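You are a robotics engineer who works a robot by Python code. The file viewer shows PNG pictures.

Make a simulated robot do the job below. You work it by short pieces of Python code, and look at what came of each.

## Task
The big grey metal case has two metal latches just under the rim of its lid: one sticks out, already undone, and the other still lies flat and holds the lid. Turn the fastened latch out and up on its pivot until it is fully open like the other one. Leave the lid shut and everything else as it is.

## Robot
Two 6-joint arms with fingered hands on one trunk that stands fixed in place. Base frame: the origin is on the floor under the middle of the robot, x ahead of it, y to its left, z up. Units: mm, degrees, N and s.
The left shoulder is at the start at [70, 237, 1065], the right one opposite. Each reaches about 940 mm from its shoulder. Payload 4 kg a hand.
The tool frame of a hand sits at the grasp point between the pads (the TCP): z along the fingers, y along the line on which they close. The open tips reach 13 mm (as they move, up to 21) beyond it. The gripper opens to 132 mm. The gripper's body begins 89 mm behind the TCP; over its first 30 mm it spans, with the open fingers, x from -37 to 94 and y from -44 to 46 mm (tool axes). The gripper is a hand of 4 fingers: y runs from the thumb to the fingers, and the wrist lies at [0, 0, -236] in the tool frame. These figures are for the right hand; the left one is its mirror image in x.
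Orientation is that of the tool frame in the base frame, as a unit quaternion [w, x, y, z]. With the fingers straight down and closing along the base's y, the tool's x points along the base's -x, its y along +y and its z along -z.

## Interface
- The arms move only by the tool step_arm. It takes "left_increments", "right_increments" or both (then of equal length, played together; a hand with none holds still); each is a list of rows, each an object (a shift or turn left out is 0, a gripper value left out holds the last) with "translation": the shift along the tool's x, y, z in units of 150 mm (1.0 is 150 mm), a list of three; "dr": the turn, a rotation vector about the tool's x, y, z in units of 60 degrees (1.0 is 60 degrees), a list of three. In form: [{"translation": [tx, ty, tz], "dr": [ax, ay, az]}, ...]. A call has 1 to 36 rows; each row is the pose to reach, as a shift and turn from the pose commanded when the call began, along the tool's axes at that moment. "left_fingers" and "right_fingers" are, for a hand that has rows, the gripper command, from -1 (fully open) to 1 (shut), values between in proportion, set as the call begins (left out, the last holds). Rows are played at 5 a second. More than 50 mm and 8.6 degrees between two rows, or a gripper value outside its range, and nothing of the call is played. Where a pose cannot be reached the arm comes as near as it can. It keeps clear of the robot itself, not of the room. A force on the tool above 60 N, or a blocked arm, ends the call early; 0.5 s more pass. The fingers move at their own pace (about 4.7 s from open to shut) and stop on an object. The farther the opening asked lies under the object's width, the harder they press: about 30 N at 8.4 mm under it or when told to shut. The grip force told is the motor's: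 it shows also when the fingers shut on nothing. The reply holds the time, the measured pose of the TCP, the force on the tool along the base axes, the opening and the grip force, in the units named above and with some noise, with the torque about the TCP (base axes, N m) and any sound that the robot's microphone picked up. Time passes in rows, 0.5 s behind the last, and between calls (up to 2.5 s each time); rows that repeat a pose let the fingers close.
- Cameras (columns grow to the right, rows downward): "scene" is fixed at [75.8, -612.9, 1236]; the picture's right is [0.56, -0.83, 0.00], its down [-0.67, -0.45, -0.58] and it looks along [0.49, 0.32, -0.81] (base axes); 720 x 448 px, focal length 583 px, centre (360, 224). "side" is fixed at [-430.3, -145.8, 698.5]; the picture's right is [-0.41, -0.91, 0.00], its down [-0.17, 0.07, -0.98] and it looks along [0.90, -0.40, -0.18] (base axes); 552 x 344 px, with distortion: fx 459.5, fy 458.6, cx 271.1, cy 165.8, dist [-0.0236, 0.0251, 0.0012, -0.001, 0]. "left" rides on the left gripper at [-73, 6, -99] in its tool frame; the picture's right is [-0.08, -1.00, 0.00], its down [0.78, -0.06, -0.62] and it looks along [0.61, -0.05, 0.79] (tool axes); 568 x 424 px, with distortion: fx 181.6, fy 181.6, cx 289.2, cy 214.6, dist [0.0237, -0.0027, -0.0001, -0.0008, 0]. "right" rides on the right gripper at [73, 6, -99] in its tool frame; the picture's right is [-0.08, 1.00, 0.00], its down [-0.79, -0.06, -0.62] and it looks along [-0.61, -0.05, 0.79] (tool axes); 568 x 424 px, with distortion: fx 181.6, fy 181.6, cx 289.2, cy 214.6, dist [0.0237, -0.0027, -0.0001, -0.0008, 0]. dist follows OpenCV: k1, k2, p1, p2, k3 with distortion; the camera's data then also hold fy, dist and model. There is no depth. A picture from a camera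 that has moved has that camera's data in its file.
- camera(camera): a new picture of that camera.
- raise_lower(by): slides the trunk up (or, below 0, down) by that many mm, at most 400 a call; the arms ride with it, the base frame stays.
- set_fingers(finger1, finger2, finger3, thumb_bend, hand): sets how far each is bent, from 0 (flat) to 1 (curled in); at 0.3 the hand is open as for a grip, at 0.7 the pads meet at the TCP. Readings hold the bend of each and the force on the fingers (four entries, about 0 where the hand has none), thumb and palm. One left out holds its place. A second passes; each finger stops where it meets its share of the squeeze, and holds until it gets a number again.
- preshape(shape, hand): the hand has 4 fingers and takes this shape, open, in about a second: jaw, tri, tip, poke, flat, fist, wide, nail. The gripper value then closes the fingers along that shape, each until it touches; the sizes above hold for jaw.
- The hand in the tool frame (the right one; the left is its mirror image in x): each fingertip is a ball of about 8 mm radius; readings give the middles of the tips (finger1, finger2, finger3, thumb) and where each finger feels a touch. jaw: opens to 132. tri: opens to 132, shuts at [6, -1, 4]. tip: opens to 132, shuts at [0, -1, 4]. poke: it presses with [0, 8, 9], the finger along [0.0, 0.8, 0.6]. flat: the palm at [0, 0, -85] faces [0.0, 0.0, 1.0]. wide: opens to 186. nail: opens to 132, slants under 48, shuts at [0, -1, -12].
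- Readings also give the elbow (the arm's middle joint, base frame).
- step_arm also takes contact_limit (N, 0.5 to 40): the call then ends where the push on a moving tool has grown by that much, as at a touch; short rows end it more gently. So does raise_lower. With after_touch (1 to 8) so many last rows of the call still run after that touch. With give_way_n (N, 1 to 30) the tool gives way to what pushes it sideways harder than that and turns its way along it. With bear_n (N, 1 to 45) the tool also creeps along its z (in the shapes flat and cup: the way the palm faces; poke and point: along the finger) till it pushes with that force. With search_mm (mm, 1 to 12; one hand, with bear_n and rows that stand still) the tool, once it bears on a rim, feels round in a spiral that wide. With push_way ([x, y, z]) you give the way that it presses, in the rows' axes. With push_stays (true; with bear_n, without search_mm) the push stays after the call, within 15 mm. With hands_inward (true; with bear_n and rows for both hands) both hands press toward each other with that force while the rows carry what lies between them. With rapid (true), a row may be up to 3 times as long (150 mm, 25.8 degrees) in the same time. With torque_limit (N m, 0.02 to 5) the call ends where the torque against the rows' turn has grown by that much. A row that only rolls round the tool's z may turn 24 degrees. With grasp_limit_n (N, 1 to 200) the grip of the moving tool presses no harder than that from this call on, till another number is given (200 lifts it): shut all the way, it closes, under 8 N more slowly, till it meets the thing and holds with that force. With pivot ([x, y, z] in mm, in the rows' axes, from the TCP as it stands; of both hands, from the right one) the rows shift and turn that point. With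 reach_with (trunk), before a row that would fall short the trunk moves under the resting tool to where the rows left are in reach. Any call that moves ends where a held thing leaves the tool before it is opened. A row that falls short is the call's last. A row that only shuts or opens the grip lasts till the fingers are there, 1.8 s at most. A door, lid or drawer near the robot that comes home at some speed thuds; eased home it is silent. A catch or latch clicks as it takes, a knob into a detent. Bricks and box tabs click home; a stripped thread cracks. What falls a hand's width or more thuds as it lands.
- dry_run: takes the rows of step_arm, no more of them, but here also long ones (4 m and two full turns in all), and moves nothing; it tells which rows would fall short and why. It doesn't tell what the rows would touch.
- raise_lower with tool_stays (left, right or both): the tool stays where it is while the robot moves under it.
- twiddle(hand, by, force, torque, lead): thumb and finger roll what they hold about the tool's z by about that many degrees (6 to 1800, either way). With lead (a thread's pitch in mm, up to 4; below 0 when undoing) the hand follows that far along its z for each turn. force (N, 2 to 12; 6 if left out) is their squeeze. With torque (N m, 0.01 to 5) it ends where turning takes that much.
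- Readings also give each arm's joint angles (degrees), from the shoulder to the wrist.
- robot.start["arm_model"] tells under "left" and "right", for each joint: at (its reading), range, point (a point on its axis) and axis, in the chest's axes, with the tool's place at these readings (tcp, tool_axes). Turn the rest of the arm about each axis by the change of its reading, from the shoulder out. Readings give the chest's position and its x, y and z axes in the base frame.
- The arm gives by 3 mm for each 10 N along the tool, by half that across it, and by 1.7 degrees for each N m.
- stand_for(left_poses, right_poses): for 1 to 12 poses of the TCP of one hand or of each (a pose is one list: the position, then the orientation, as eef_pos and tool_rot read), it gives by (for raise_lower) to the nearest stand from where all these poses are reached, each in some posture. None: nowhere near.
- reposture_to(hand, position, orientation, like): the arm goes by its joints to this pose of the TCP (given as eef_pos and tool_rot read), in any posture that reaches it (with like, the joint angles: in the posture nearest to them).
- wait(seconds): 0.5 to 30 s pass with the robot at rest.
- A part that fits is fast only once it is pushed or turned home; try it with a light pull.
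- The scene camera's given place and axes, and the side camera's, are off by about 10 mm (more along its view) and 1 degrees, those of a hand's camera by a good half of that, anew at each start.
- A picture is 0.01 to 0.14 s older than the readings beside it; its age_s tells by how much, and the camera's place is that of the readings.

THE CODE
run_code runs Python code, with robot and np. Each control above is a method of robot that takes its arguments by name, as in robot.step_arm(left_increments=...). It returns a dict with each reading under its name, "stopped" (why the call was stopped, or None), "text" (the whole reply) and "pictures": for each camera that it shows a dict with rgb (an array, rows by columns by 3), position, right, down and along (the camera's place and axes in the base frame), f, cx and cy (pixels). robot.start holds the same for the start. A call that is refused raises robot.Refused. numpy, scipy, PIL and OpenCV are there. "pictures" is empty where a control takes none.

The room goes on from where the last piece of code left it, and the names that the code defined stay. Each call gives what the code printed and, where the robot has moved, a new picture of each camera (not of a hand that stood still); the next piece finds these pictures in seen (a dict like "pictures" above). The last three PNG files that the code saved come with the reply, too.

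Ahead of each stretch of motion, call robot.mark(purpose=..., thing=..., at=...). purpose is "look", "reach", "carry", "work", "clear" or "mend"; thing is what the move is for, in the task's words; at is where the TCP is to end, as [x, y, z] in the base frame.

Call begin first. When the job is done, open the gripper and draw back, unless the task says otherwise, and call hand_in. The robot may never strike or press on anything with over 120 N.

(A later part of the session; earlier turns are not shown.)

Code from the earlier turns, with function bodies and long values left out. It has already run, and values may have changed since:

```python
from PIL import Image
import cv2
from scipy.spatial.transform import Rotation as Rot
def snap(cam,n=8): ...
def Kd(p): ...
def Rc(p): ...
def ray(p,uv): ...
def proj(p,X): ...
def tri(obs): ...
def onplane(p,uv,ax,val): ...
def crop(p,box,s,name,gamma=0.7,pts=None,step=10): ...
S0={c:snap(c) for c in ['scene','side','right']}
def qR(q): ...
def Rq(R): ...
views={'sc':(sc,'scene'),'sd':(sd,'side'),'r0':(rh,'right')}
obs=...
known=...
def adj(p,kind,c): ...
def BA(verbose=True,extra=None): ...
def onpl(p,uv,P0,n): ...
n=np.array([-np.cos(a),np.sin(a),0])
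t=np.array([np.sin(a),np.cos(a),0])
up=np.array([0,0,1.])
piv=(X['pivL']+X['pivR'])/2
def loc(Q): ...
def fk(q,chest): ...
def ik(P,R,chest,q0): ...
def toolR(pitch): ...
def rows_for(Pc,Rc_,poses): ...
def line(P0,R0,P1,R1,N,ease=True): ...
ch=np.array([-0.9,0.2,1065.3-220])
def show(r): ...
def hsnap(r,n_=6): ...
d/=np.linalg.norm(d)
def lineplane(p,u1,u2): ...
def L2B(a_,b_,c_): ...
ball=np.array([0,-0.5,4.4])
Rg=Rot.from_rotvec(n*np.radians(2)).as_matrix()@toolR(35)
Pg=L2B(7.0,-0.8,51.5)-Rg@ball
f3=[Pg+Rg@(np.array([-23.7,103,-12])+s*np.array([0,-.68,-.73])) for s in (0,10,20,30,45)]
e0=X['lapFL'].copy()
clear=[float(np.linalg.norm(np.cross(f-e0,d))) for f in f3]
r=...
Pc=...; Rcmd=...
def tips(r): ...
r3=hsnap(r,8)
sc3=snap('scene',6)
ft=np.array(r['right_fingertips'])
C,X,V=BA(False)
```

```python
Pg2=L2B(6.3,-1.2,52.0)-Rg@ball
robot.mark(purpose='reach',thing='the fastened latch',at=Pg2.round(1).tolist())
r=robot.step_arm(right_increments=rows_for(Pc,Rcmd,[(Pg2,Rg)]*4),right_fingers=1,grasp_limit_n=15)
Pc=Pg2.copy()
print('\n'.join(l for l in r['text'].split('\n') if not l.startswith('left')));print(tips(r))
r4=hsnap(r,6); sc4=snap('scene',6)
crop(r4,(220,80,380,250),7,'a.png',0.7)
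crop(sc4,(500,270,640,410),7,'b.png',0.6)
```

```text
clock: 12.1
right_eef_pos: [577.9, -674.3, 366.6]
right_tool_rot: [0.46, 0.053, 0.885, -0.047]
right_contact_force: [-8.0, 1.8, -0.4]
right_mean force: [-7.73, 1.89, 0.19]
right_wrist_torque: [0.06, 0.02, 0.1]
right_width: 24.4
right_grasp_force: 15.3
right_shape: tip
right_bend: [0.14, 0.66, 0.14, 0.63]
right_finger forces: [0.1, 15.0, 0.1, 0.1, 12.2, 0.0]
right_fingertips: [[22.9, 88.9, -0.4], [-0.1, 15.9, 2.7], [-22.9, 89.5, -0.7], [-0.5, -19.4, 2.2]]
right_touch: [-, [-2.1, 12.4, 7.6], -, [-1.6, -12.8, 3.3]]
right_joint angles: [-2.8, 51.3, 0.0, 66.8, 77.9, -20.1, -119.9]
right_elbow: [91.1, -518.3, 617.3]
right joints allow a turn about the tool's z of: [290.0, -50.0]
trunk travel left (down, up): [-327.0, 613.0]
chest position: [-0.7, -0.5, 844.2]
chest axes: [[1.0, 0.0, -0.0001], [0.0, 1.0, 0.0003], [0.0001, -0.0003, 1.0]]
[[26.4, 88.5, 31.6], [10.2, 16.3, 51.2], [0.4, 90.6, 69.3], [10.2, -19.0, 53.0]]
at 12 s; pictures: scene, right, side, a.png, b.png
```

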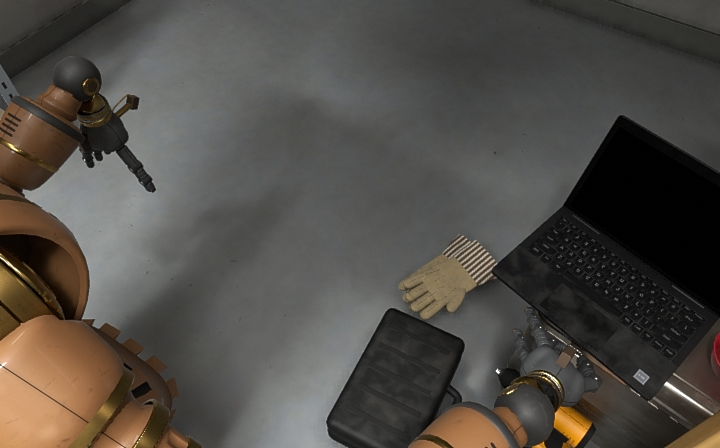

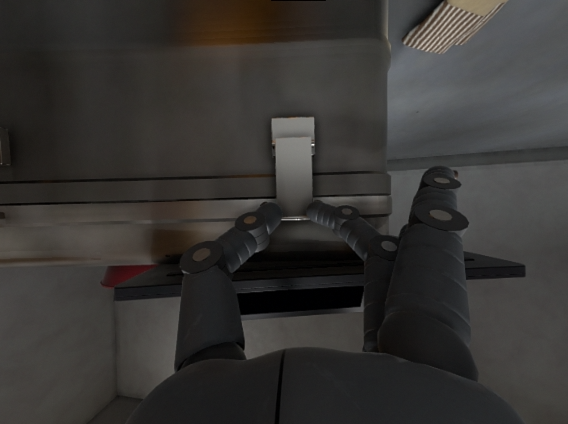

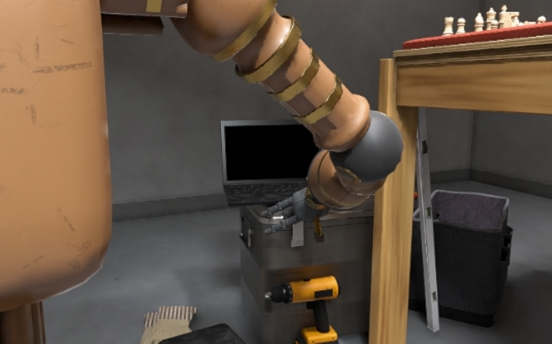

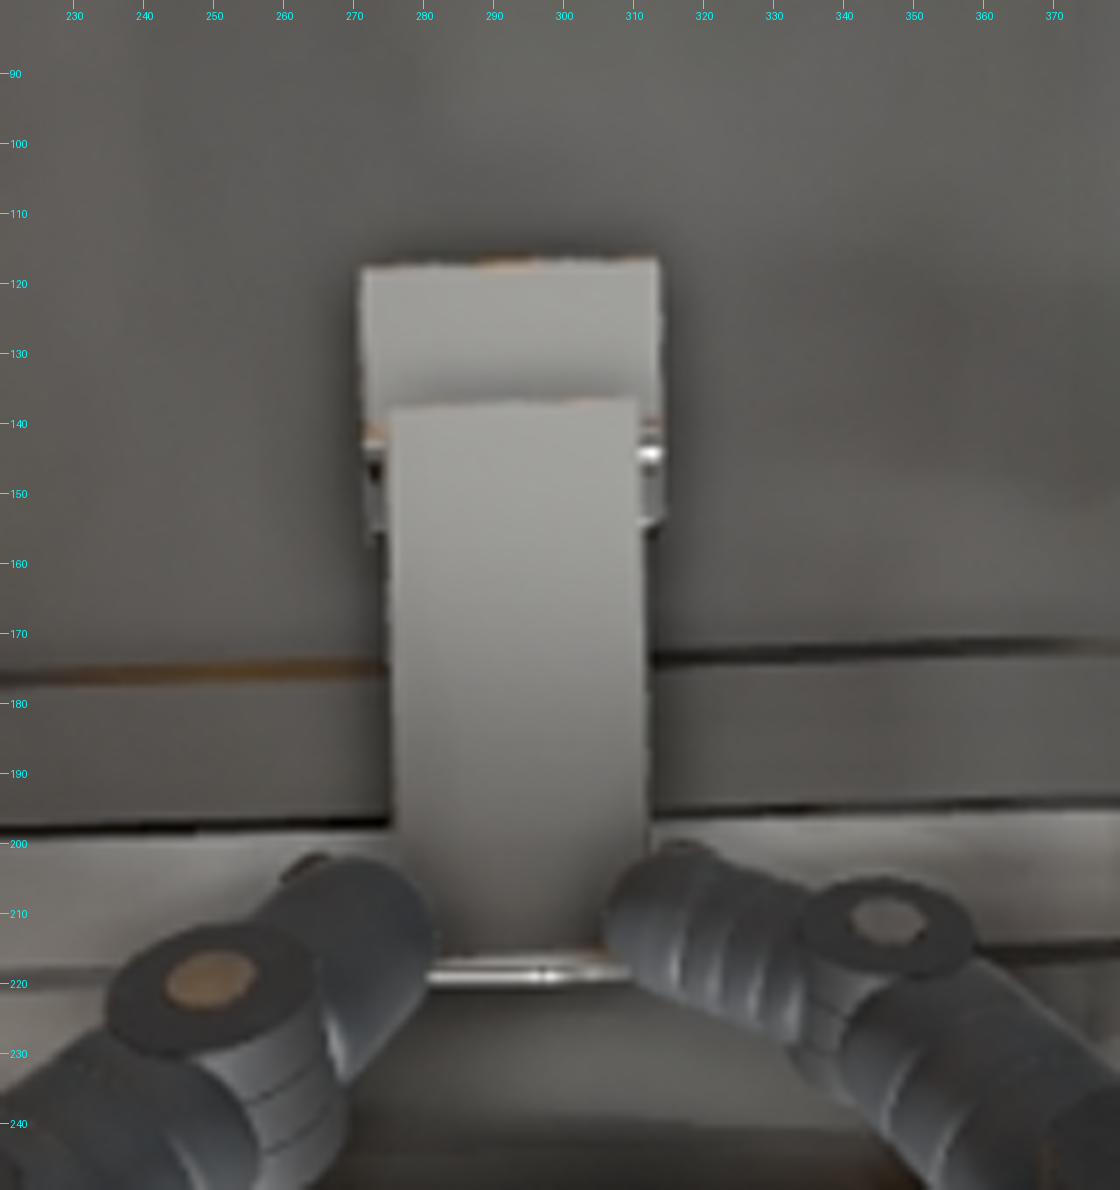

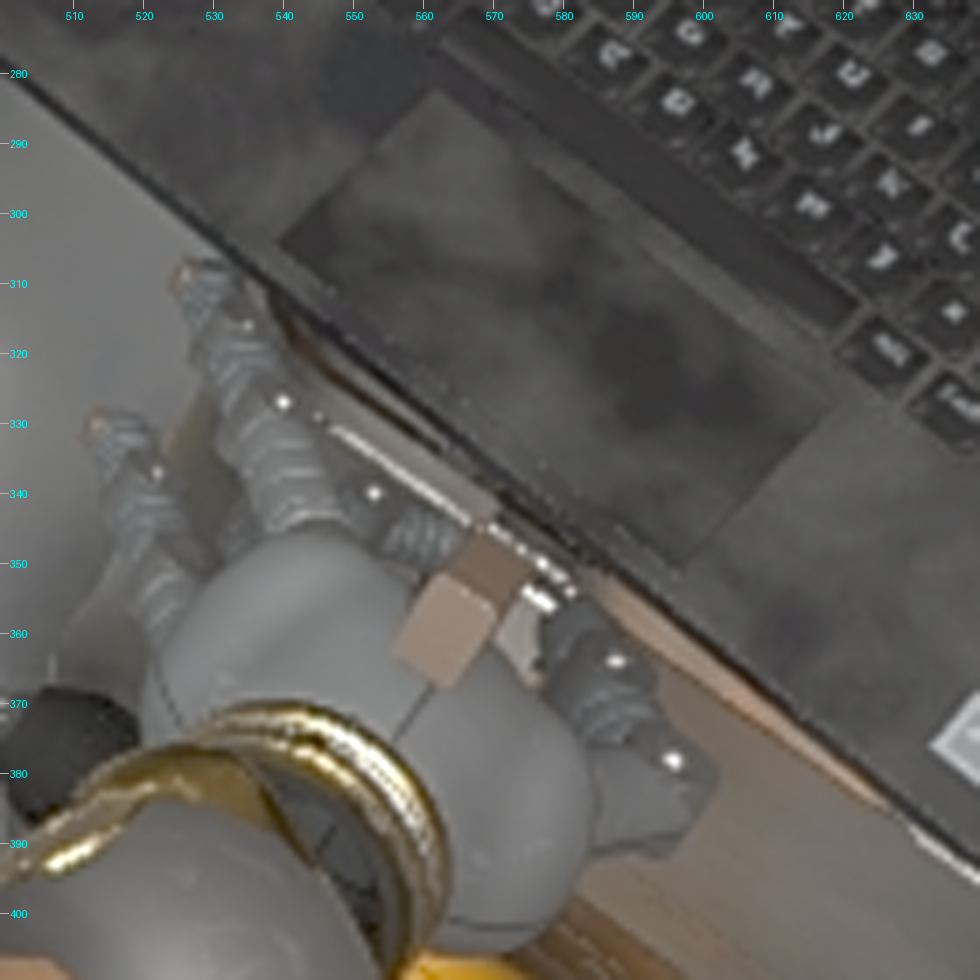

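```python
ball=np.array([0,-0.6,3.8])
Rg3=Rot.from_rotvec(up*np.radians(2)).as_matrix()@Rot.from_rotvec(n*np.radians(-0.5)).as_matrix()@toolR(34)
Pg3=L2B(3.2,-1.0,53.0)-Rg3@ball
f3=[Pg3+Rg3@(np.array([-23,97,-7])+s*np.array([0,-.6,-.8])) for s in (0,10,20,30,45)]
print(np.round([float(np.linalg.norm(np.cross(f-e0,d))) for f in f3],1))
robot.mark(purpose='mend',thing='the fastened latch',at=Pg3.round(1).tolist())
r=robot.step_arm(right_increments=rows_for(Pc,Rcmd,[(Pc,Rcmd)]*3+line(Pc,Rcmd,Pg3,Rg3,3)),right_fingers=1-2*33/132,grasp_limit_n=10)
Pc,Rcmd=Pg3.copy(),Rg3.copy()
def sh(r): print('\n'.join(l for l in r['text'].split('\n') if not l.startswith(('left','chest','trunk'))));print(tips(r),r['stopped'])
sh(r)
r5=hsnap(r,6); sc5=snap('scene',6)
crop(r5,(220,80,380,250),7,'a.png',0.7)
crop(sc5,(500,270,640,410),7,'b.png',0.6)
```

```text
[14.2 10.4 10.9 15.2 24.4]
clock: 15.3
right_eef_pos: [580.7, -676.9, 369.9]
right_tool_rot: [0.469, 0.052, 0.881, -0.023]
right_contact_force: [-10.0, 0.6, 1.9]
right_wrist_torque: [-0.03, -0.02, -0.29]
right_width: 32.7
right_grasp_force: 0.1
right_shape: tip
right_bend: [0.01, 0.6, 0.01, 0.6]
right_finger forces: [0.0, 0.0, 0.0, 0.1, 9.7, 0.0]
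right_fingertips: [[23.1, 101.9, -12.1], [0.3, 24.0, 5.6], [-23.1, 102.4, -11.5], [-0.1, -25.6, 2.7]]
right_touch: [-, -, -, [-5.6, -28.4, 14.5]]
right_joint angles: [-1.5, 51.3, 0.0, 64.0, 90.3, -21.2, -131.5]
right_elbow: [96.1, -516.8, 621.7]
right joints allow a turn about the tool's z of: [300.0, -40.0]
[[35.2, 99.5, 45.0], [5.5, 22.4, 53.3], [8.9, 100.5, 82.9], [6.2, -27.3, 54.9]] None
at 15 s; pictures: scene, right, side, a.png, b.png
```

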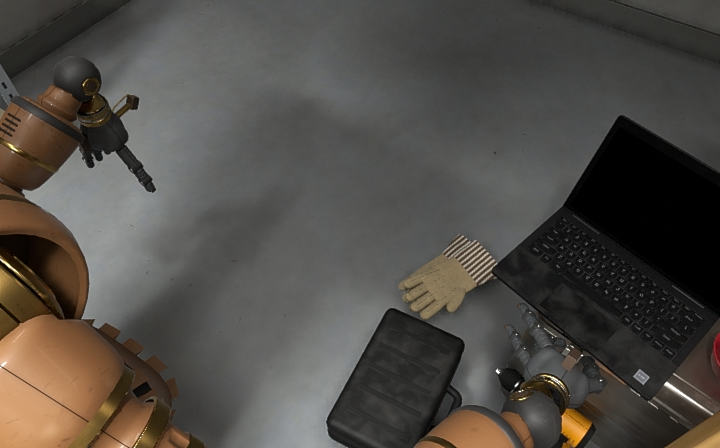

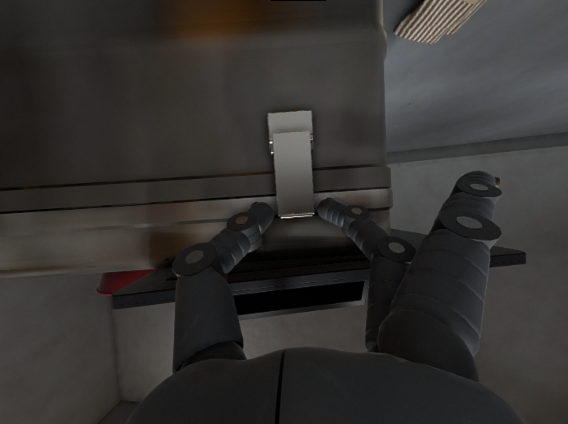

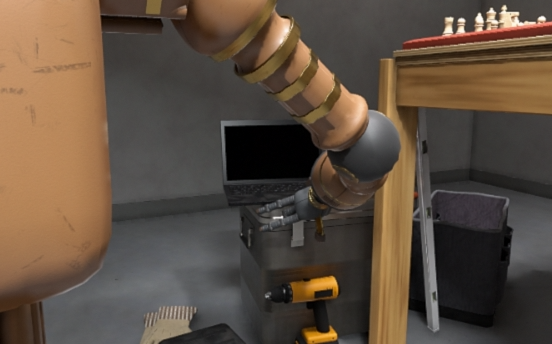

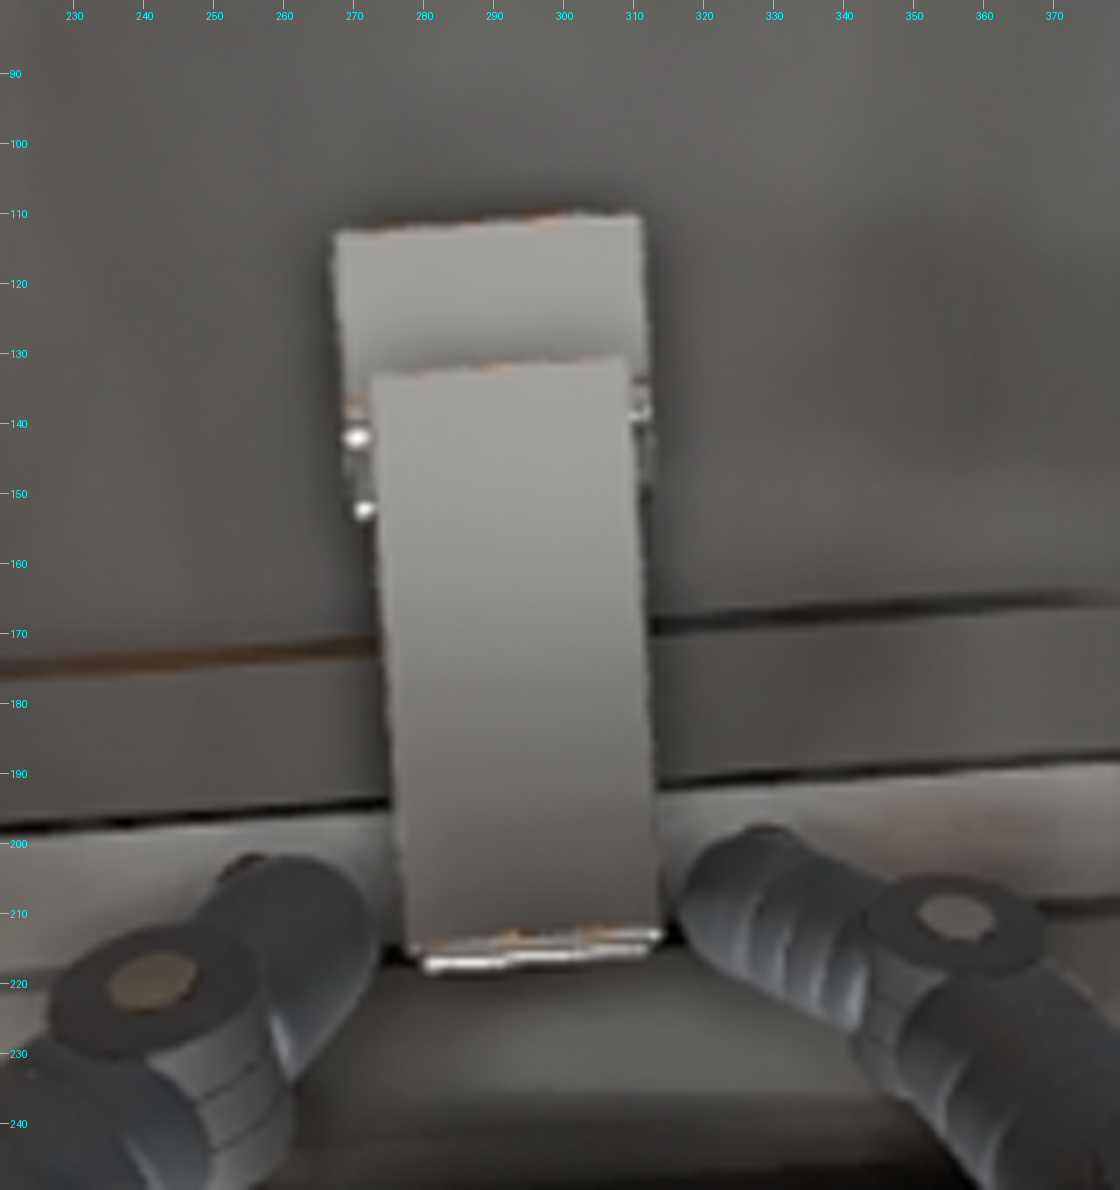

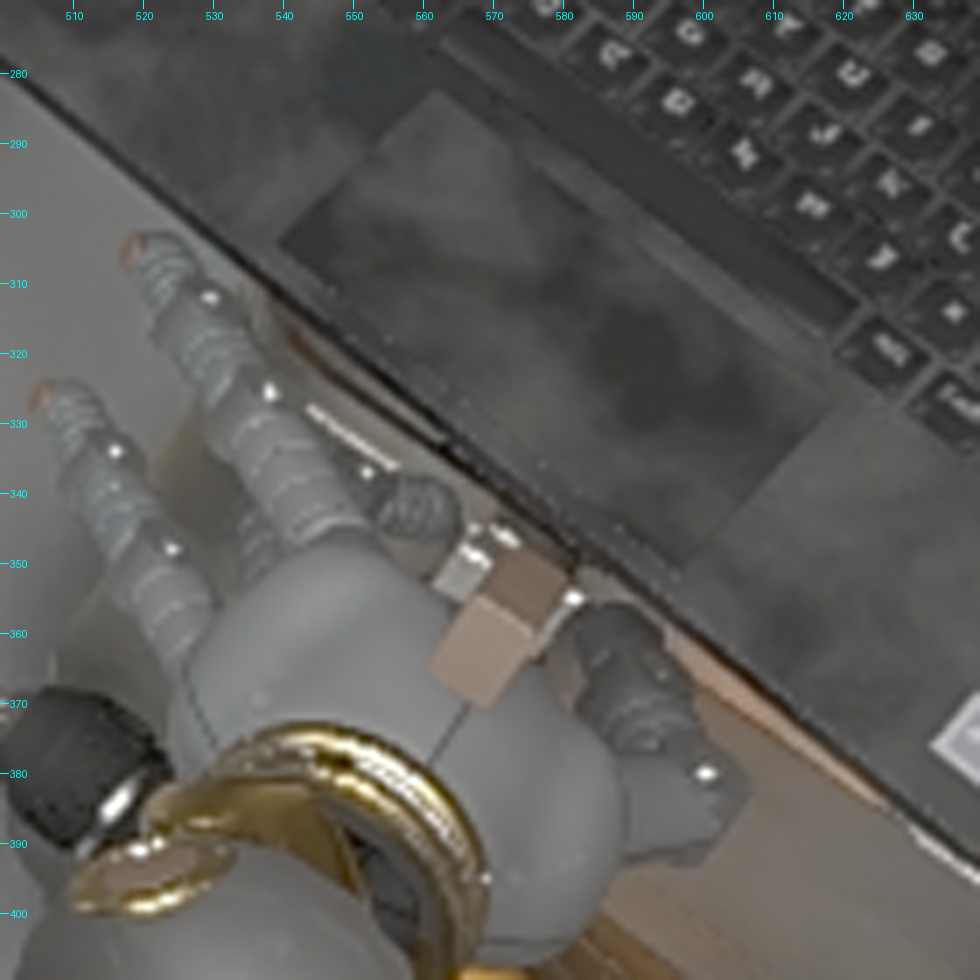

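```python
Rg4=Rot.from_rotvec(n*np.radians(-0.3)).as_matrix()@toolR(33)
Pg4=L2B(4.7,-1.0,52.8)-Rg4@ball
f3=[Pg4+Rg4@(np.array([-23,102,-11.5])+s*np.array([0,-.66,-.75])) for s in (0,5,10,20,30)]
print(np.round([float(np.linalg.norm(np.cross(f-e0,d))) for f in f3],1))
Rm=qR(r['right_tool_rot']);Pm=np.array(r['right_eef_pos'])
f3=[Pm+Rm@(np.array([-23,102,-11.5])+s*np.array([0,-.66,-.75])) for s in (0,5,10,20,30)]
print('now',np.round([float(np.linalg.norm(np.cross(f-e0,d))) for f in f3],1))
for pitch,tilt in [(31,0),(30,0),(30,.5),(28,0)]:
    R=Rot.from_rotvec(n*np.radians(tilt)).as_matrix()@toolR(pitch);Pq=L2B(4.7,-1.0,52.8)-R@ball
    f3=[Pq+R@(np.array([-23,102,-11.5])+s*np.array([0,-.66,-.75])) for s in (0,5,10,20,30)]
    print(pitch,tilt,np.round([float(np.linalg.norm(np.cross(f-e0,d))) for f in f3],1),ik(Pq,R,ch,r['right_joint angles'])[0].round(0))
```

```text
[12.1 10.7 10.4 12.7 17.6]
now [11.3 11.  11.8 15.4 20.6]
31 0 [12.8 11.7 11.7 14.2 19. ] [  -2.   50.    0.   64.   93.  -17. -134.]
30 0 [12.9 12.  12.1 14.9 19.7] [  -2.   50.    0.   64.   96.  -16. -138.]
30 0.5 [13.8 12.8 12.8 15.2 19.8] [  -2.   50.    0.   64.   95.  -16. -137.]
28 0 [13.2 12.7 13.1 16.2 21.1] [  -2.   49.    0.   63.  105.  -15. -147.]
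at 15 s; pictures: none, as the robot has not moved
```

```python
Rg4=Rot.from_rotvec(n*np.radians(0.5)).as_matrix()@toolR(32)
Pg4=L2B(4.7,-1.0,52.8)-Rg4@ball
robot.mark(purpose='mend',thing='the fastened latch',at=Pg4.round(1).tolist())
r=robot.step_arm(right_increments=rows_for(Pc,Rcmd,[(Pg4,Rg4)]*4),right_fingers=1,grasp_limit_n=7.5)
Pc,Rcmd=Pg4.copy(),Rg4.copy()
sh(r)
r6=hsnap(r,6); sc6=snap('scene',6)
crop(r6,(220,80,380,250),7,'a.png',0.7)
crop(sc6,(500,270,640,410),7,'b.png',0.6)
```

```text
clock: 16.6
right_eef_pos: [580.3, -675.9, 367.5]
right_tool_rot: [0.483, 0.062, 0.872, -0.038]
right_contact_force: [-2.1, 0.5, 0.5]
right_mean force: [-3.73, 0.02, 0.24]
right_wrist_torque: [0.0, 0.01, -0.04]
right_width: 24.4
right_grasp_force: 7.3
right_shape: tip
right_bend: [0.12, 0.63, 0.12, 0.62]
right_finger forces: [0.0, 6.5, 0.1, 0.1, 8.1, 0.1]
right_fingertips: [[23.5, 91.5, -4.4], [0.2, 18.7, 4.4], [-23.5, 91.8, -3.3], [0.2, -21.3, 3.9]]
right_touch: [-, [0.1, 14.5, 4.8], -, [-1.8, -17.4, 6.6]]
right_joint angles: [-2.7, 50.6, 0.0, 65.3, 87.8, -17.3, -128.9]
right_elbow: [90.9, -514.6, 615.7]
right joints allow a turn about the tool's z of: [300.0, -40.0]
[[25.8, 90.6, 35.9], [6.2, 17.8, 51.5], [-0.1, 91.1, 75.2], [6.7, -22.2, 52.0]] None
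at 17 s; pictures: scene, right, side, a.png, b.png
```

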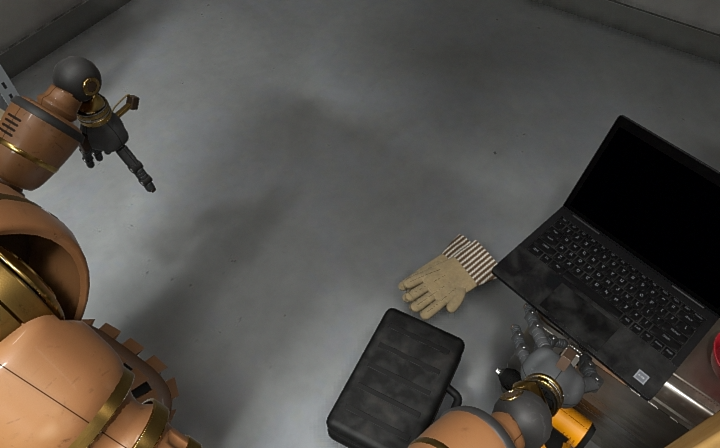

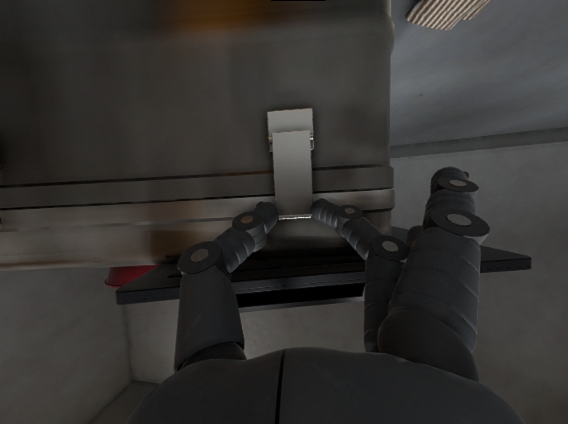

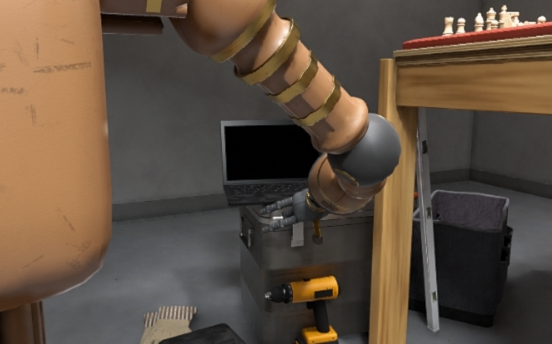

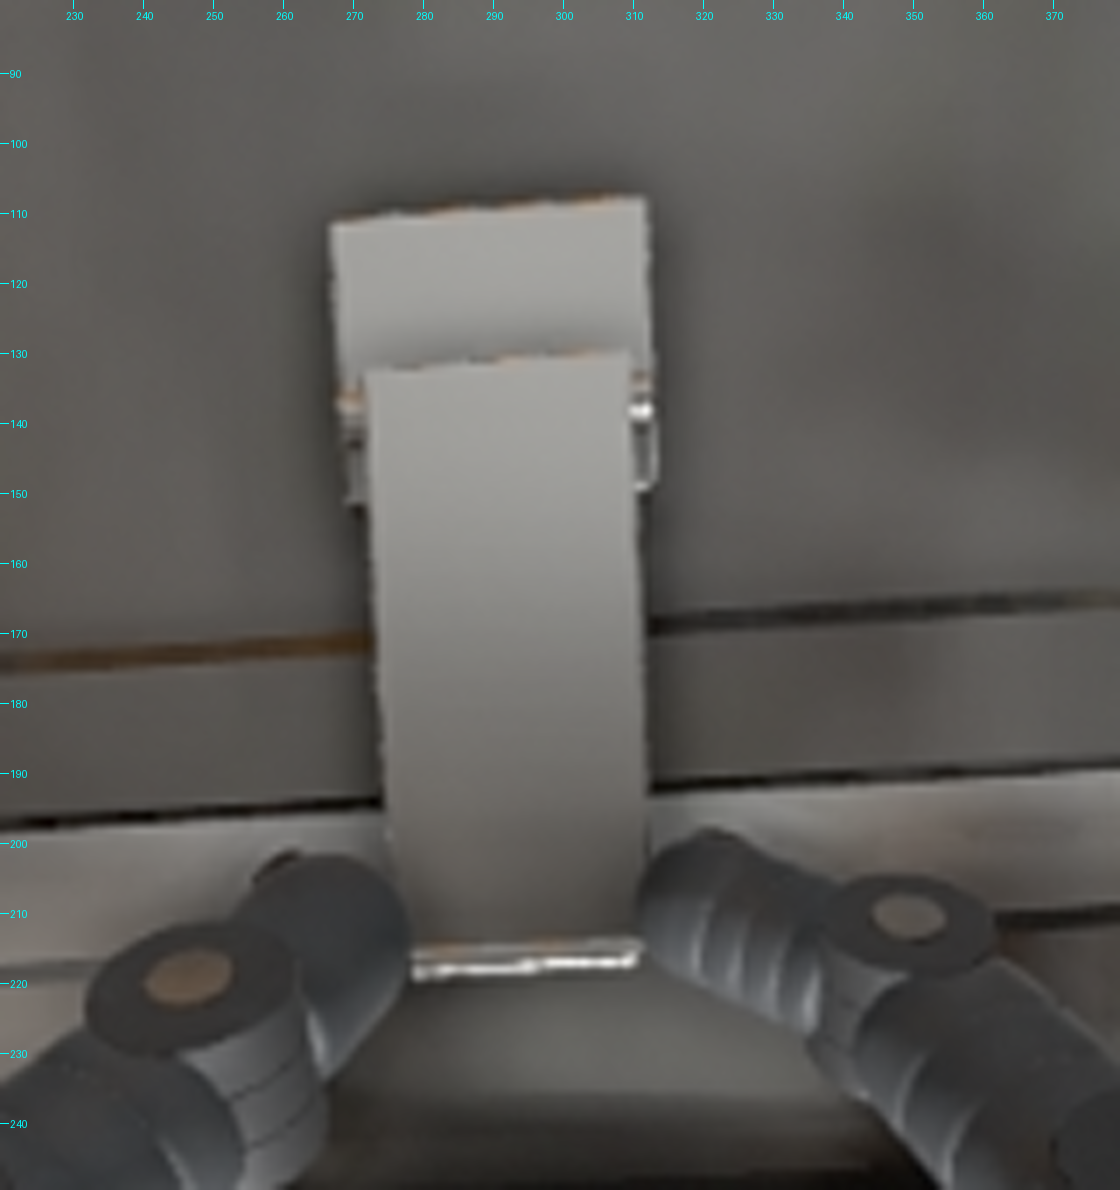

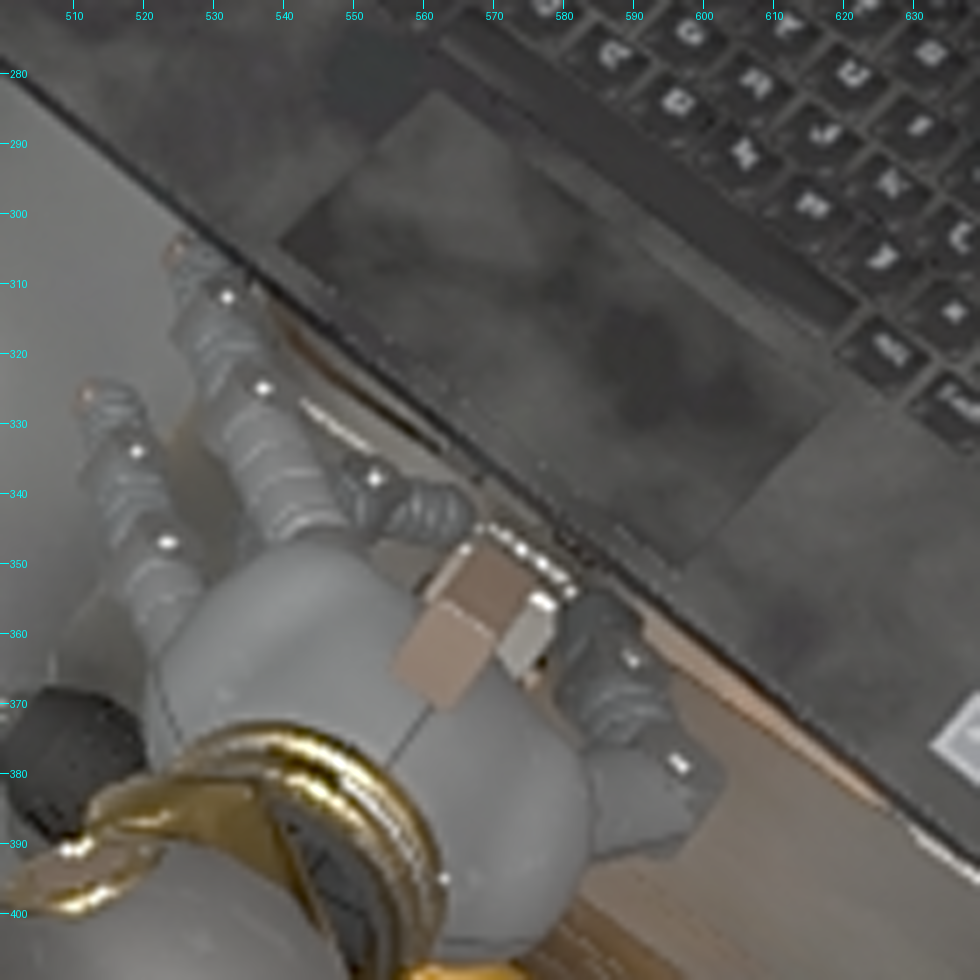

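```python
ball=np.array([0,-0.6,4.0])
def arc(deg,rad=52.6):
    b=np.radians(deg+3.0);R=toolR(32+4*min(deg,110)/110)
    return L2B(3.0+rad*np.sin(b),-1.0,-0.3+rad*np.cos(b))-R@ball,R
ps=[arc(x) for x in (2,5,9,14,19,24,29,34,39,44)]
robot.mark(purpose='work',thing='the fastened latch',at=ps[-1][0].round(1).tolist())
r=robot.step_arm(right_increments=rows_for(Pc,Rcmd,ps),contact_limit=20)
if not r['stopped']: Pc,Rcmd=ps[-1]
sh(r)
r7=hsnap(r,6); sc7=snap('scene',6)
crop(r7,(220,100,380,270),7,'a.png',0.7)
crop(sc7,(480,280,620,420),7,'b.png',0.6)
```

```text
clock: 18.1
right_eef_pos: [561.0, -672.0, 362.1]
right_tool_rot: [0.476, 0.063, 0.876, -0.035]
right_contact_force: [0.4, -0.5, 0.3]
right_wrist_torque: [-0.01, -0.01, 0.01]
right_width: 14.1
right_grasp_force: 0.0
right_shape: tip
right_bend: [0.07, 0.67, 0.07, 0.65]
right_finger forces: [0.0, 0.0, 0.1, 0.0, 0.0, 0.1]
right_fingertips: [[22.7, 98.3, -8.1], [0.2, 13.8, 4.8], [-22.7, 98.3, -8.4], [0.1, -17.7, 2.4]]
right_joint angles: [-7.3, 52.4, 0.0, 68.4, 88.6, -15.6, -126.3]
right_elbow: [73.6, -520.8, 623.8]
right joints allow a turn about the tool's z of: [300.0, -50.0]
stopped in row 7 (right hand): the held thing left the tool; the commanded pose is now the measured one
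[[48.5, 98.6, 33.9], [25.5, 14.1, 45.9], [24.1, 98.6, 72.2], [27.5, -17.4, 47.3]] stopped in row 7 (right hand): the held thing left the tool; the commanded pose is now the measured one
at 18 s; pictures: scene, right, side, a.png, b.png
```

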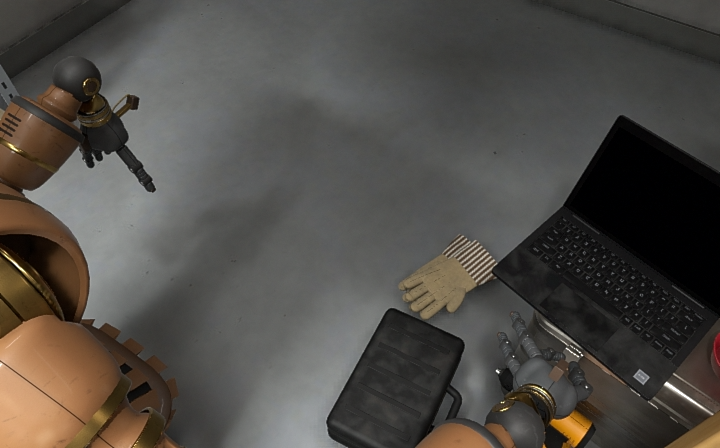

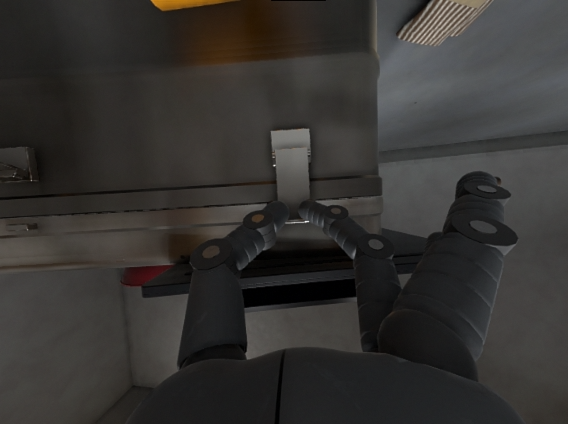

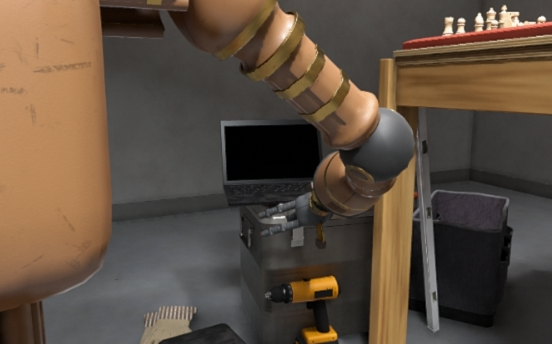

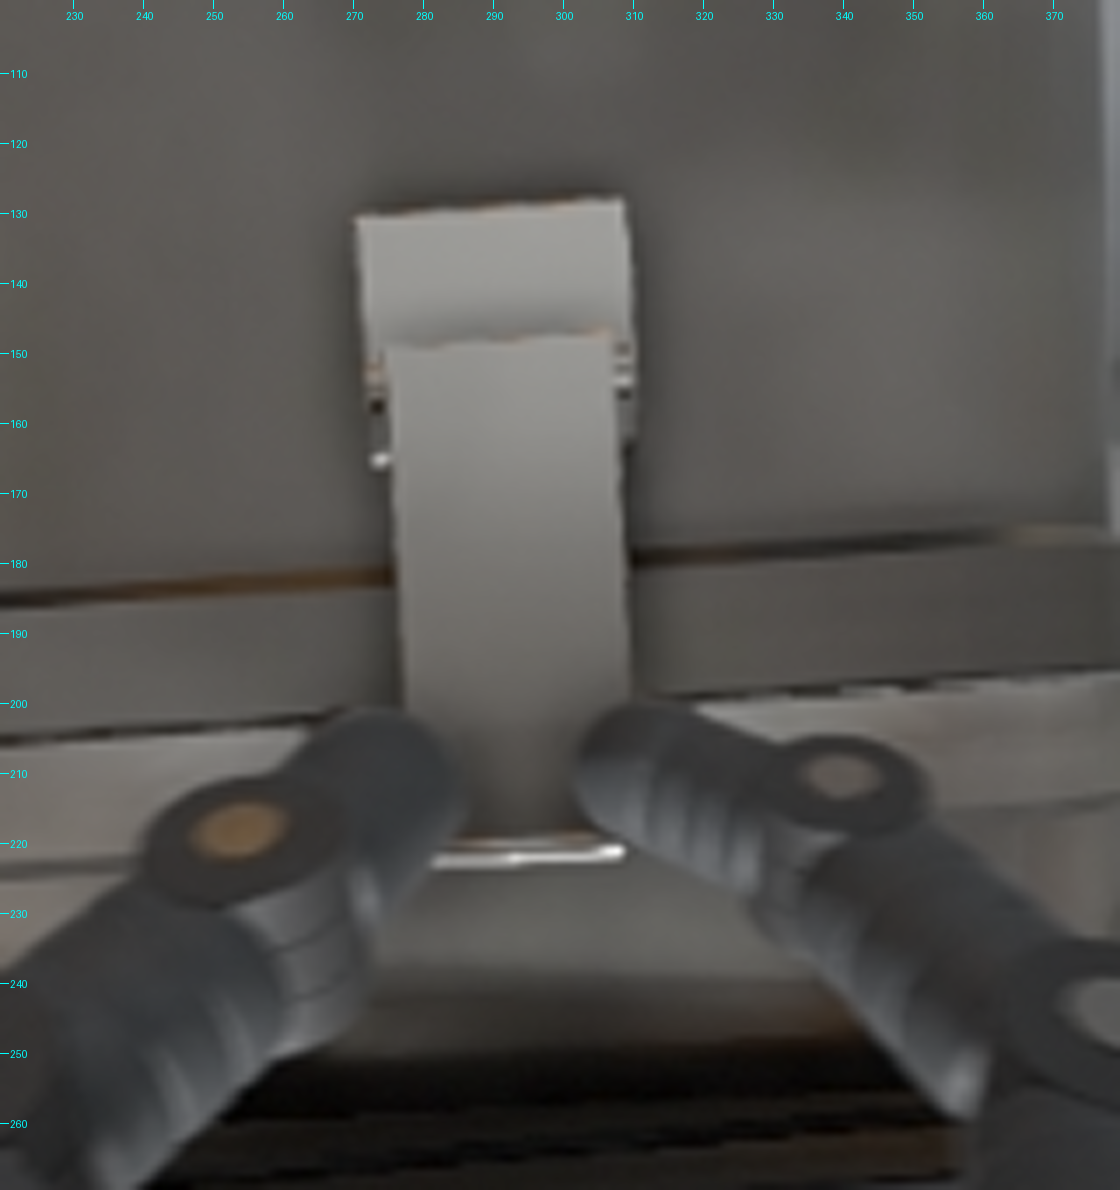

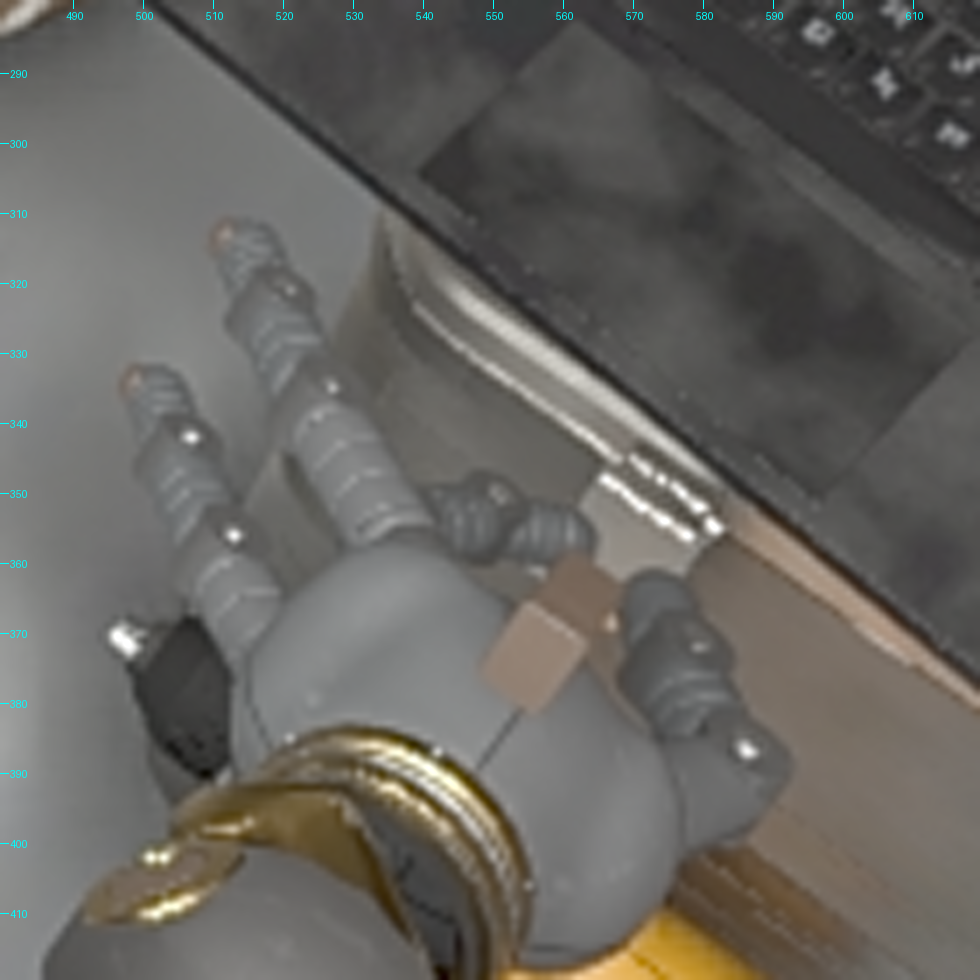

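```python
Pc=np.array(r['right_eef_pos']);Rcmd=qR(r['right_tool_rot'])
v7=adj(r7,'right',C[2])
def intool(p,uv,x):
    Q=onpl(p,uv,p['tp']+p['tR'][:,0]*x,p['tR'][:,0]);return (p['tR'].T@(Q-p['tp'])).round(1)
for nm,uv,x in [('th dist',(253.3,218),12),('th mid',(211,252),13),('f dist',(339.5,210.2),9.5),('f mid',(376,243),10.5),('f1 dist',(485,188),32.5),('f1 mid',(485,227),33.5)]: print(nm,intool(v7,uv,x))
print('lip now',[loc(onpl(v7,uv,piv+n*11,n)).tolist() for uv in [(295,219.3),(295,222),(295,223.5)]],'base',loc(onpl(v7,(308.7,127.5),piv-n*1.8,n)),loc(onpl(v7,(270,130.3),piv-n*1.8,n)))
o,m=lineplane(V['r2'],(60,217),(320,200.7))
print('lid wall foot',[loc(onpl(V['r0'],uv,o,m)).tolist() for uv in [(212,241.5),(218,241.9),(100,236.7)]],[loc(onpl(V['r1'],uv,o,m)).tolist() for uv in [(110,350.5),(150,351.3)]])
print('scene lines',[loc(onplane(V['sc'],uv,2,piv[2]+56)).tolist() for uv in [(566,347.8),(577.5,355.8),(570,344.7),(581.3,354.7),(571,342)]])
a0=S0['scene']['rgbf'][338:362,558:590].mean(2);a1=sc7['rgbf'][338:362,558:590].mean(2)
Image.fromarray(np.clip(cv2.resize(np.hstack([a0,a1]),None,fx=18,fy=18,interpolation=cv2.INTER_NEAREST),0,255).astype(np.uint8)).save('a.png')
crop(r7,(0,140,70,250),10,'b.png',0.5,step=5)
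crop(r7,(420,160,530,260),10,'c.png',0.5,step=10)
```

```text
th dist [ 12.  -24.3 -16. ]
th mid [ 13.  -41.  -42.8]
f dist [ 9.5 29.9 -9.5]
f mid [ 10.5  41.3 -39.7]
f1 dist [ 32.5  88.3 -29.3]
f1 mid [ 33.5  66.8 -55.4]
lip now [[11.0, 1.1, 53.7], [11.0, 1.0, 55.9], [11.0, 0.9, 57.2]] base [ -1.8  16.8 -22.9] [ -1.8 -16.4 -22.9]
lid wall foot [[-10.2, 37.6, 53.9], [-10.7, 51.9, 53.7], [-9.7, -217.0, 55.7]] [[-14.3, -34.8, 54.2], [-19.8, 18.6, 53.4]]
scene lines [[10.4, 10.7, 56.0], [10.3, -10.2, 56.0], [1.2, 8.6, 56.0], [4.5, -13.8, 56.0], [-4.1, 9.8, 56.0]]
at 18 s; pictures: a.png, b.png, c.png
```

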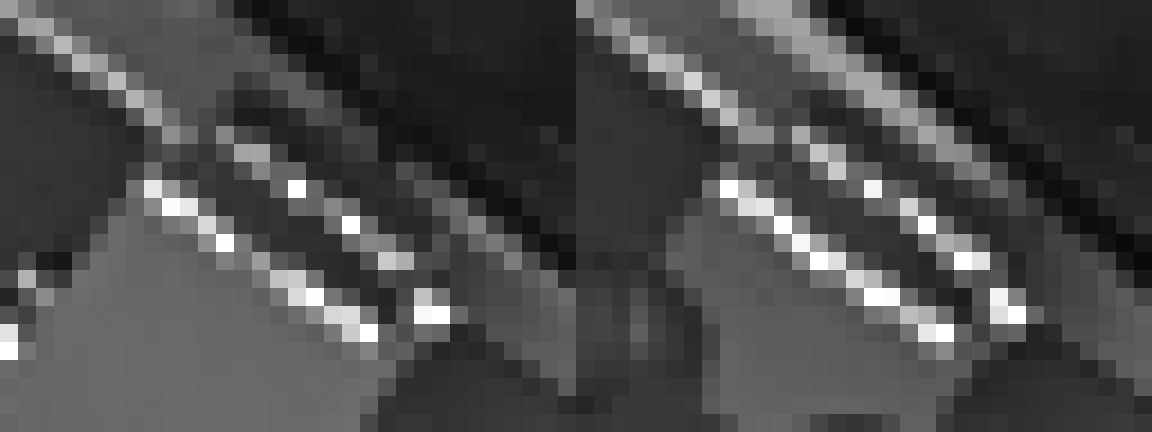

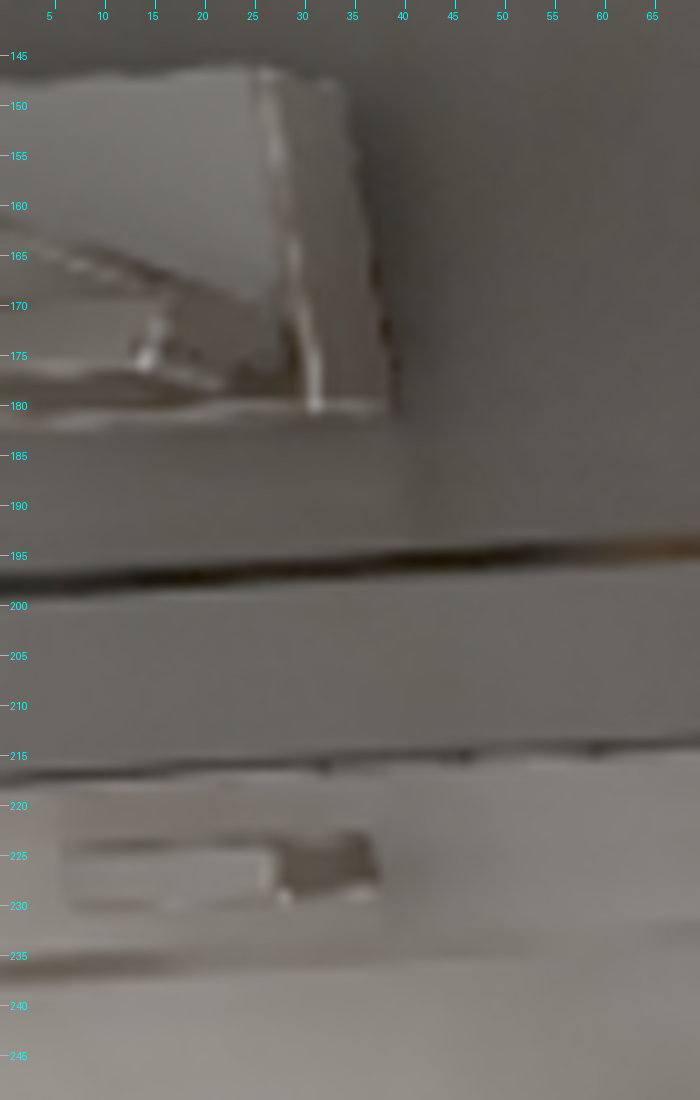

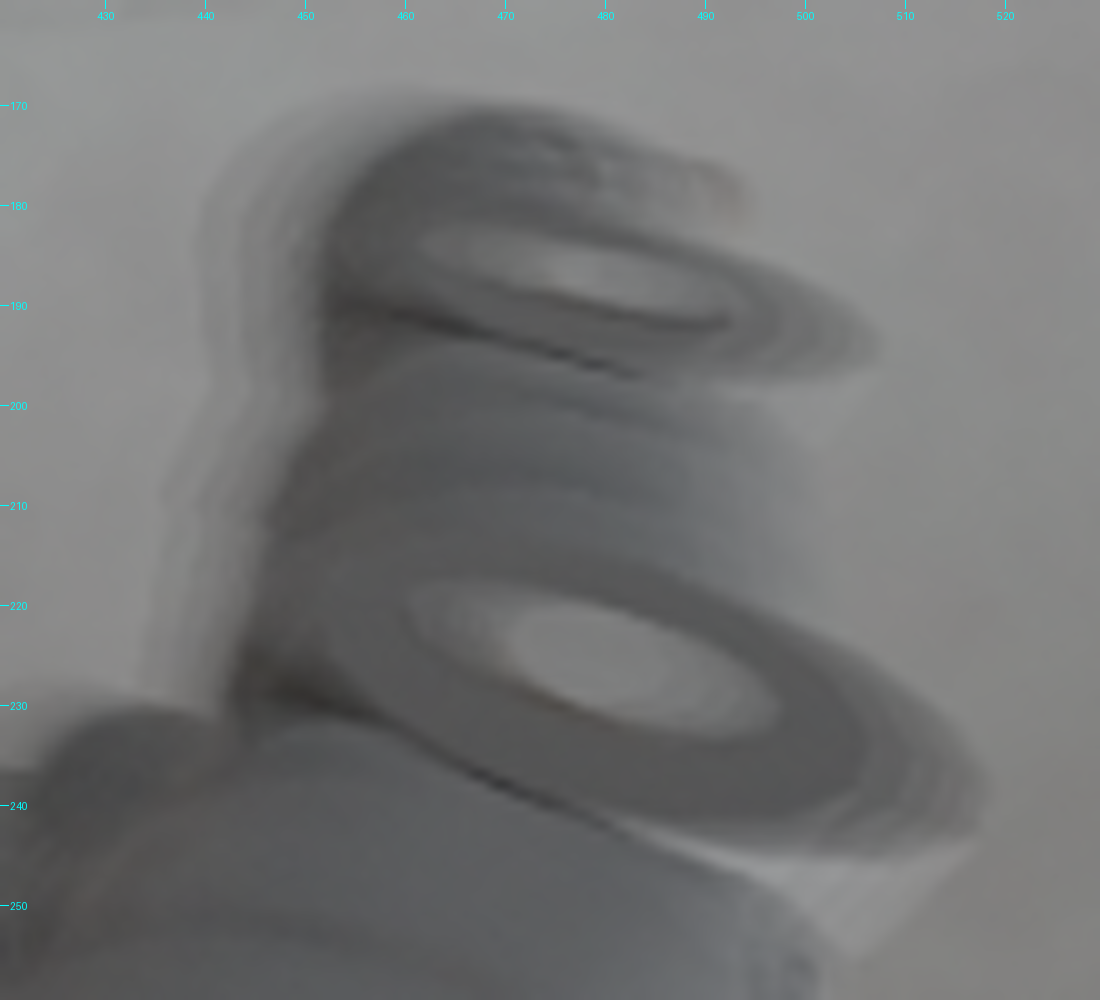

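```python
Rf=toolR(32)
f3t=np.array([-23,33,5.])
robot.mark(purpose='mend',thing='the fastened latch',at=(L2B(1,-1,61)-Rf@f3t).round(1).tolist())
r=robot.set_fingers(finger1=0.1,finger2=0.1,finger3=0.55,thumb_bend=0.65,hand='right')
sh(r)
```

```text
clock: 19.7
right_eef_pos: [561.2, -671.9, 362.0]
right_tool_rot: [0.476, 0.063, 0.877, -0.035]
right_contact_force: [-0.1, 0.1, -0.7]
right_mean force: [0.11, -0.13, -0.06]
right_wrist_torque: [0.0, 0.01, 0.0]
right_width: 99.9
right_grasp_force: 0.0
right_shape: fingers
right_bend: [0.1, 0.6, 0.18, 0.65]
right_finger forces: [0.0, 0.0, 0.0, 0.0, 0.0, 0.1]
right_fingertips: [[23.6, 95.2, -6.3], [-0.5, 23.3, 10.2], [-22.8, 86.3, -0.2], [0.2, -18.2, 3.8]]
right_joint angles: [-7.3, 52.4, 0.0, 68.4, 88.6, -15.7, -126.3]
right_elbow: [73.6, -520.8, 623.8]
[[47.3, 95.6, 32.1], [20.4, 23.7, 43.4], [16.9, 86.7, 67.7], [26.2, -17.8, 46.4]] None
at 20 s; pictures: scene, right, side
```

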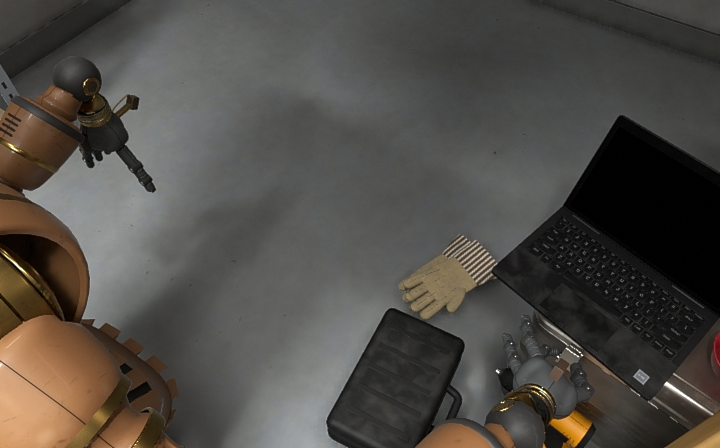

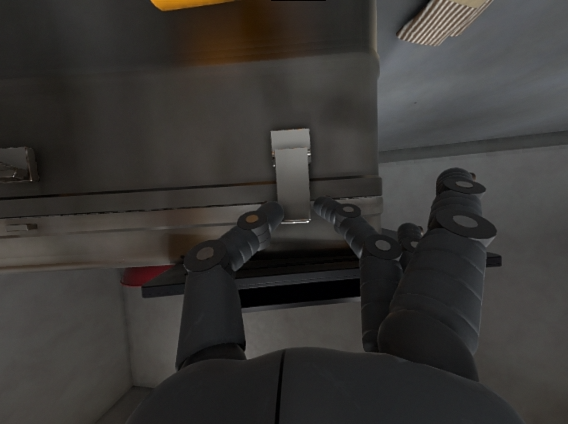

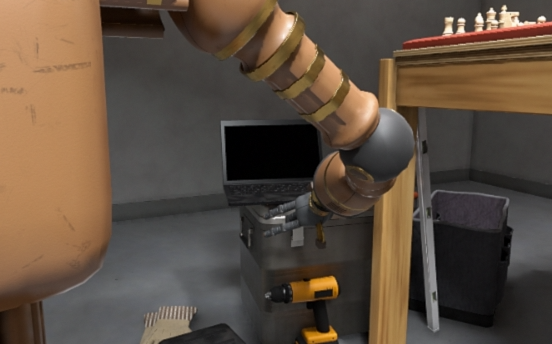

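```python
rr=robot.camera(camera='right'); print(rr['text'])
```

```text
taken
at 20 s; pictures: none, as the robot has not moved
```

```python
ims=[]
for i in range(3):
    rr=robot.camera(camera='right'); ims.append(rr['pictures']['right']['rgb'][120:330,180:540]); print({k:v for k,v in rr.items() if k!='pictures'})
Image.fromarray(((np.vstack(ims)/255)**.6*255).astype(np.uint8)).resize((720,1260)).save('a.png')
```

```text
{'stopped': None, 'text': 'taken', 'taken': ''}
{'stopped': None, 'text': 'taken', 'taken': ''}
{'stopped': None, 'text': 'taken', 'taken': ''}
at 20 s; pictures: a.png
```

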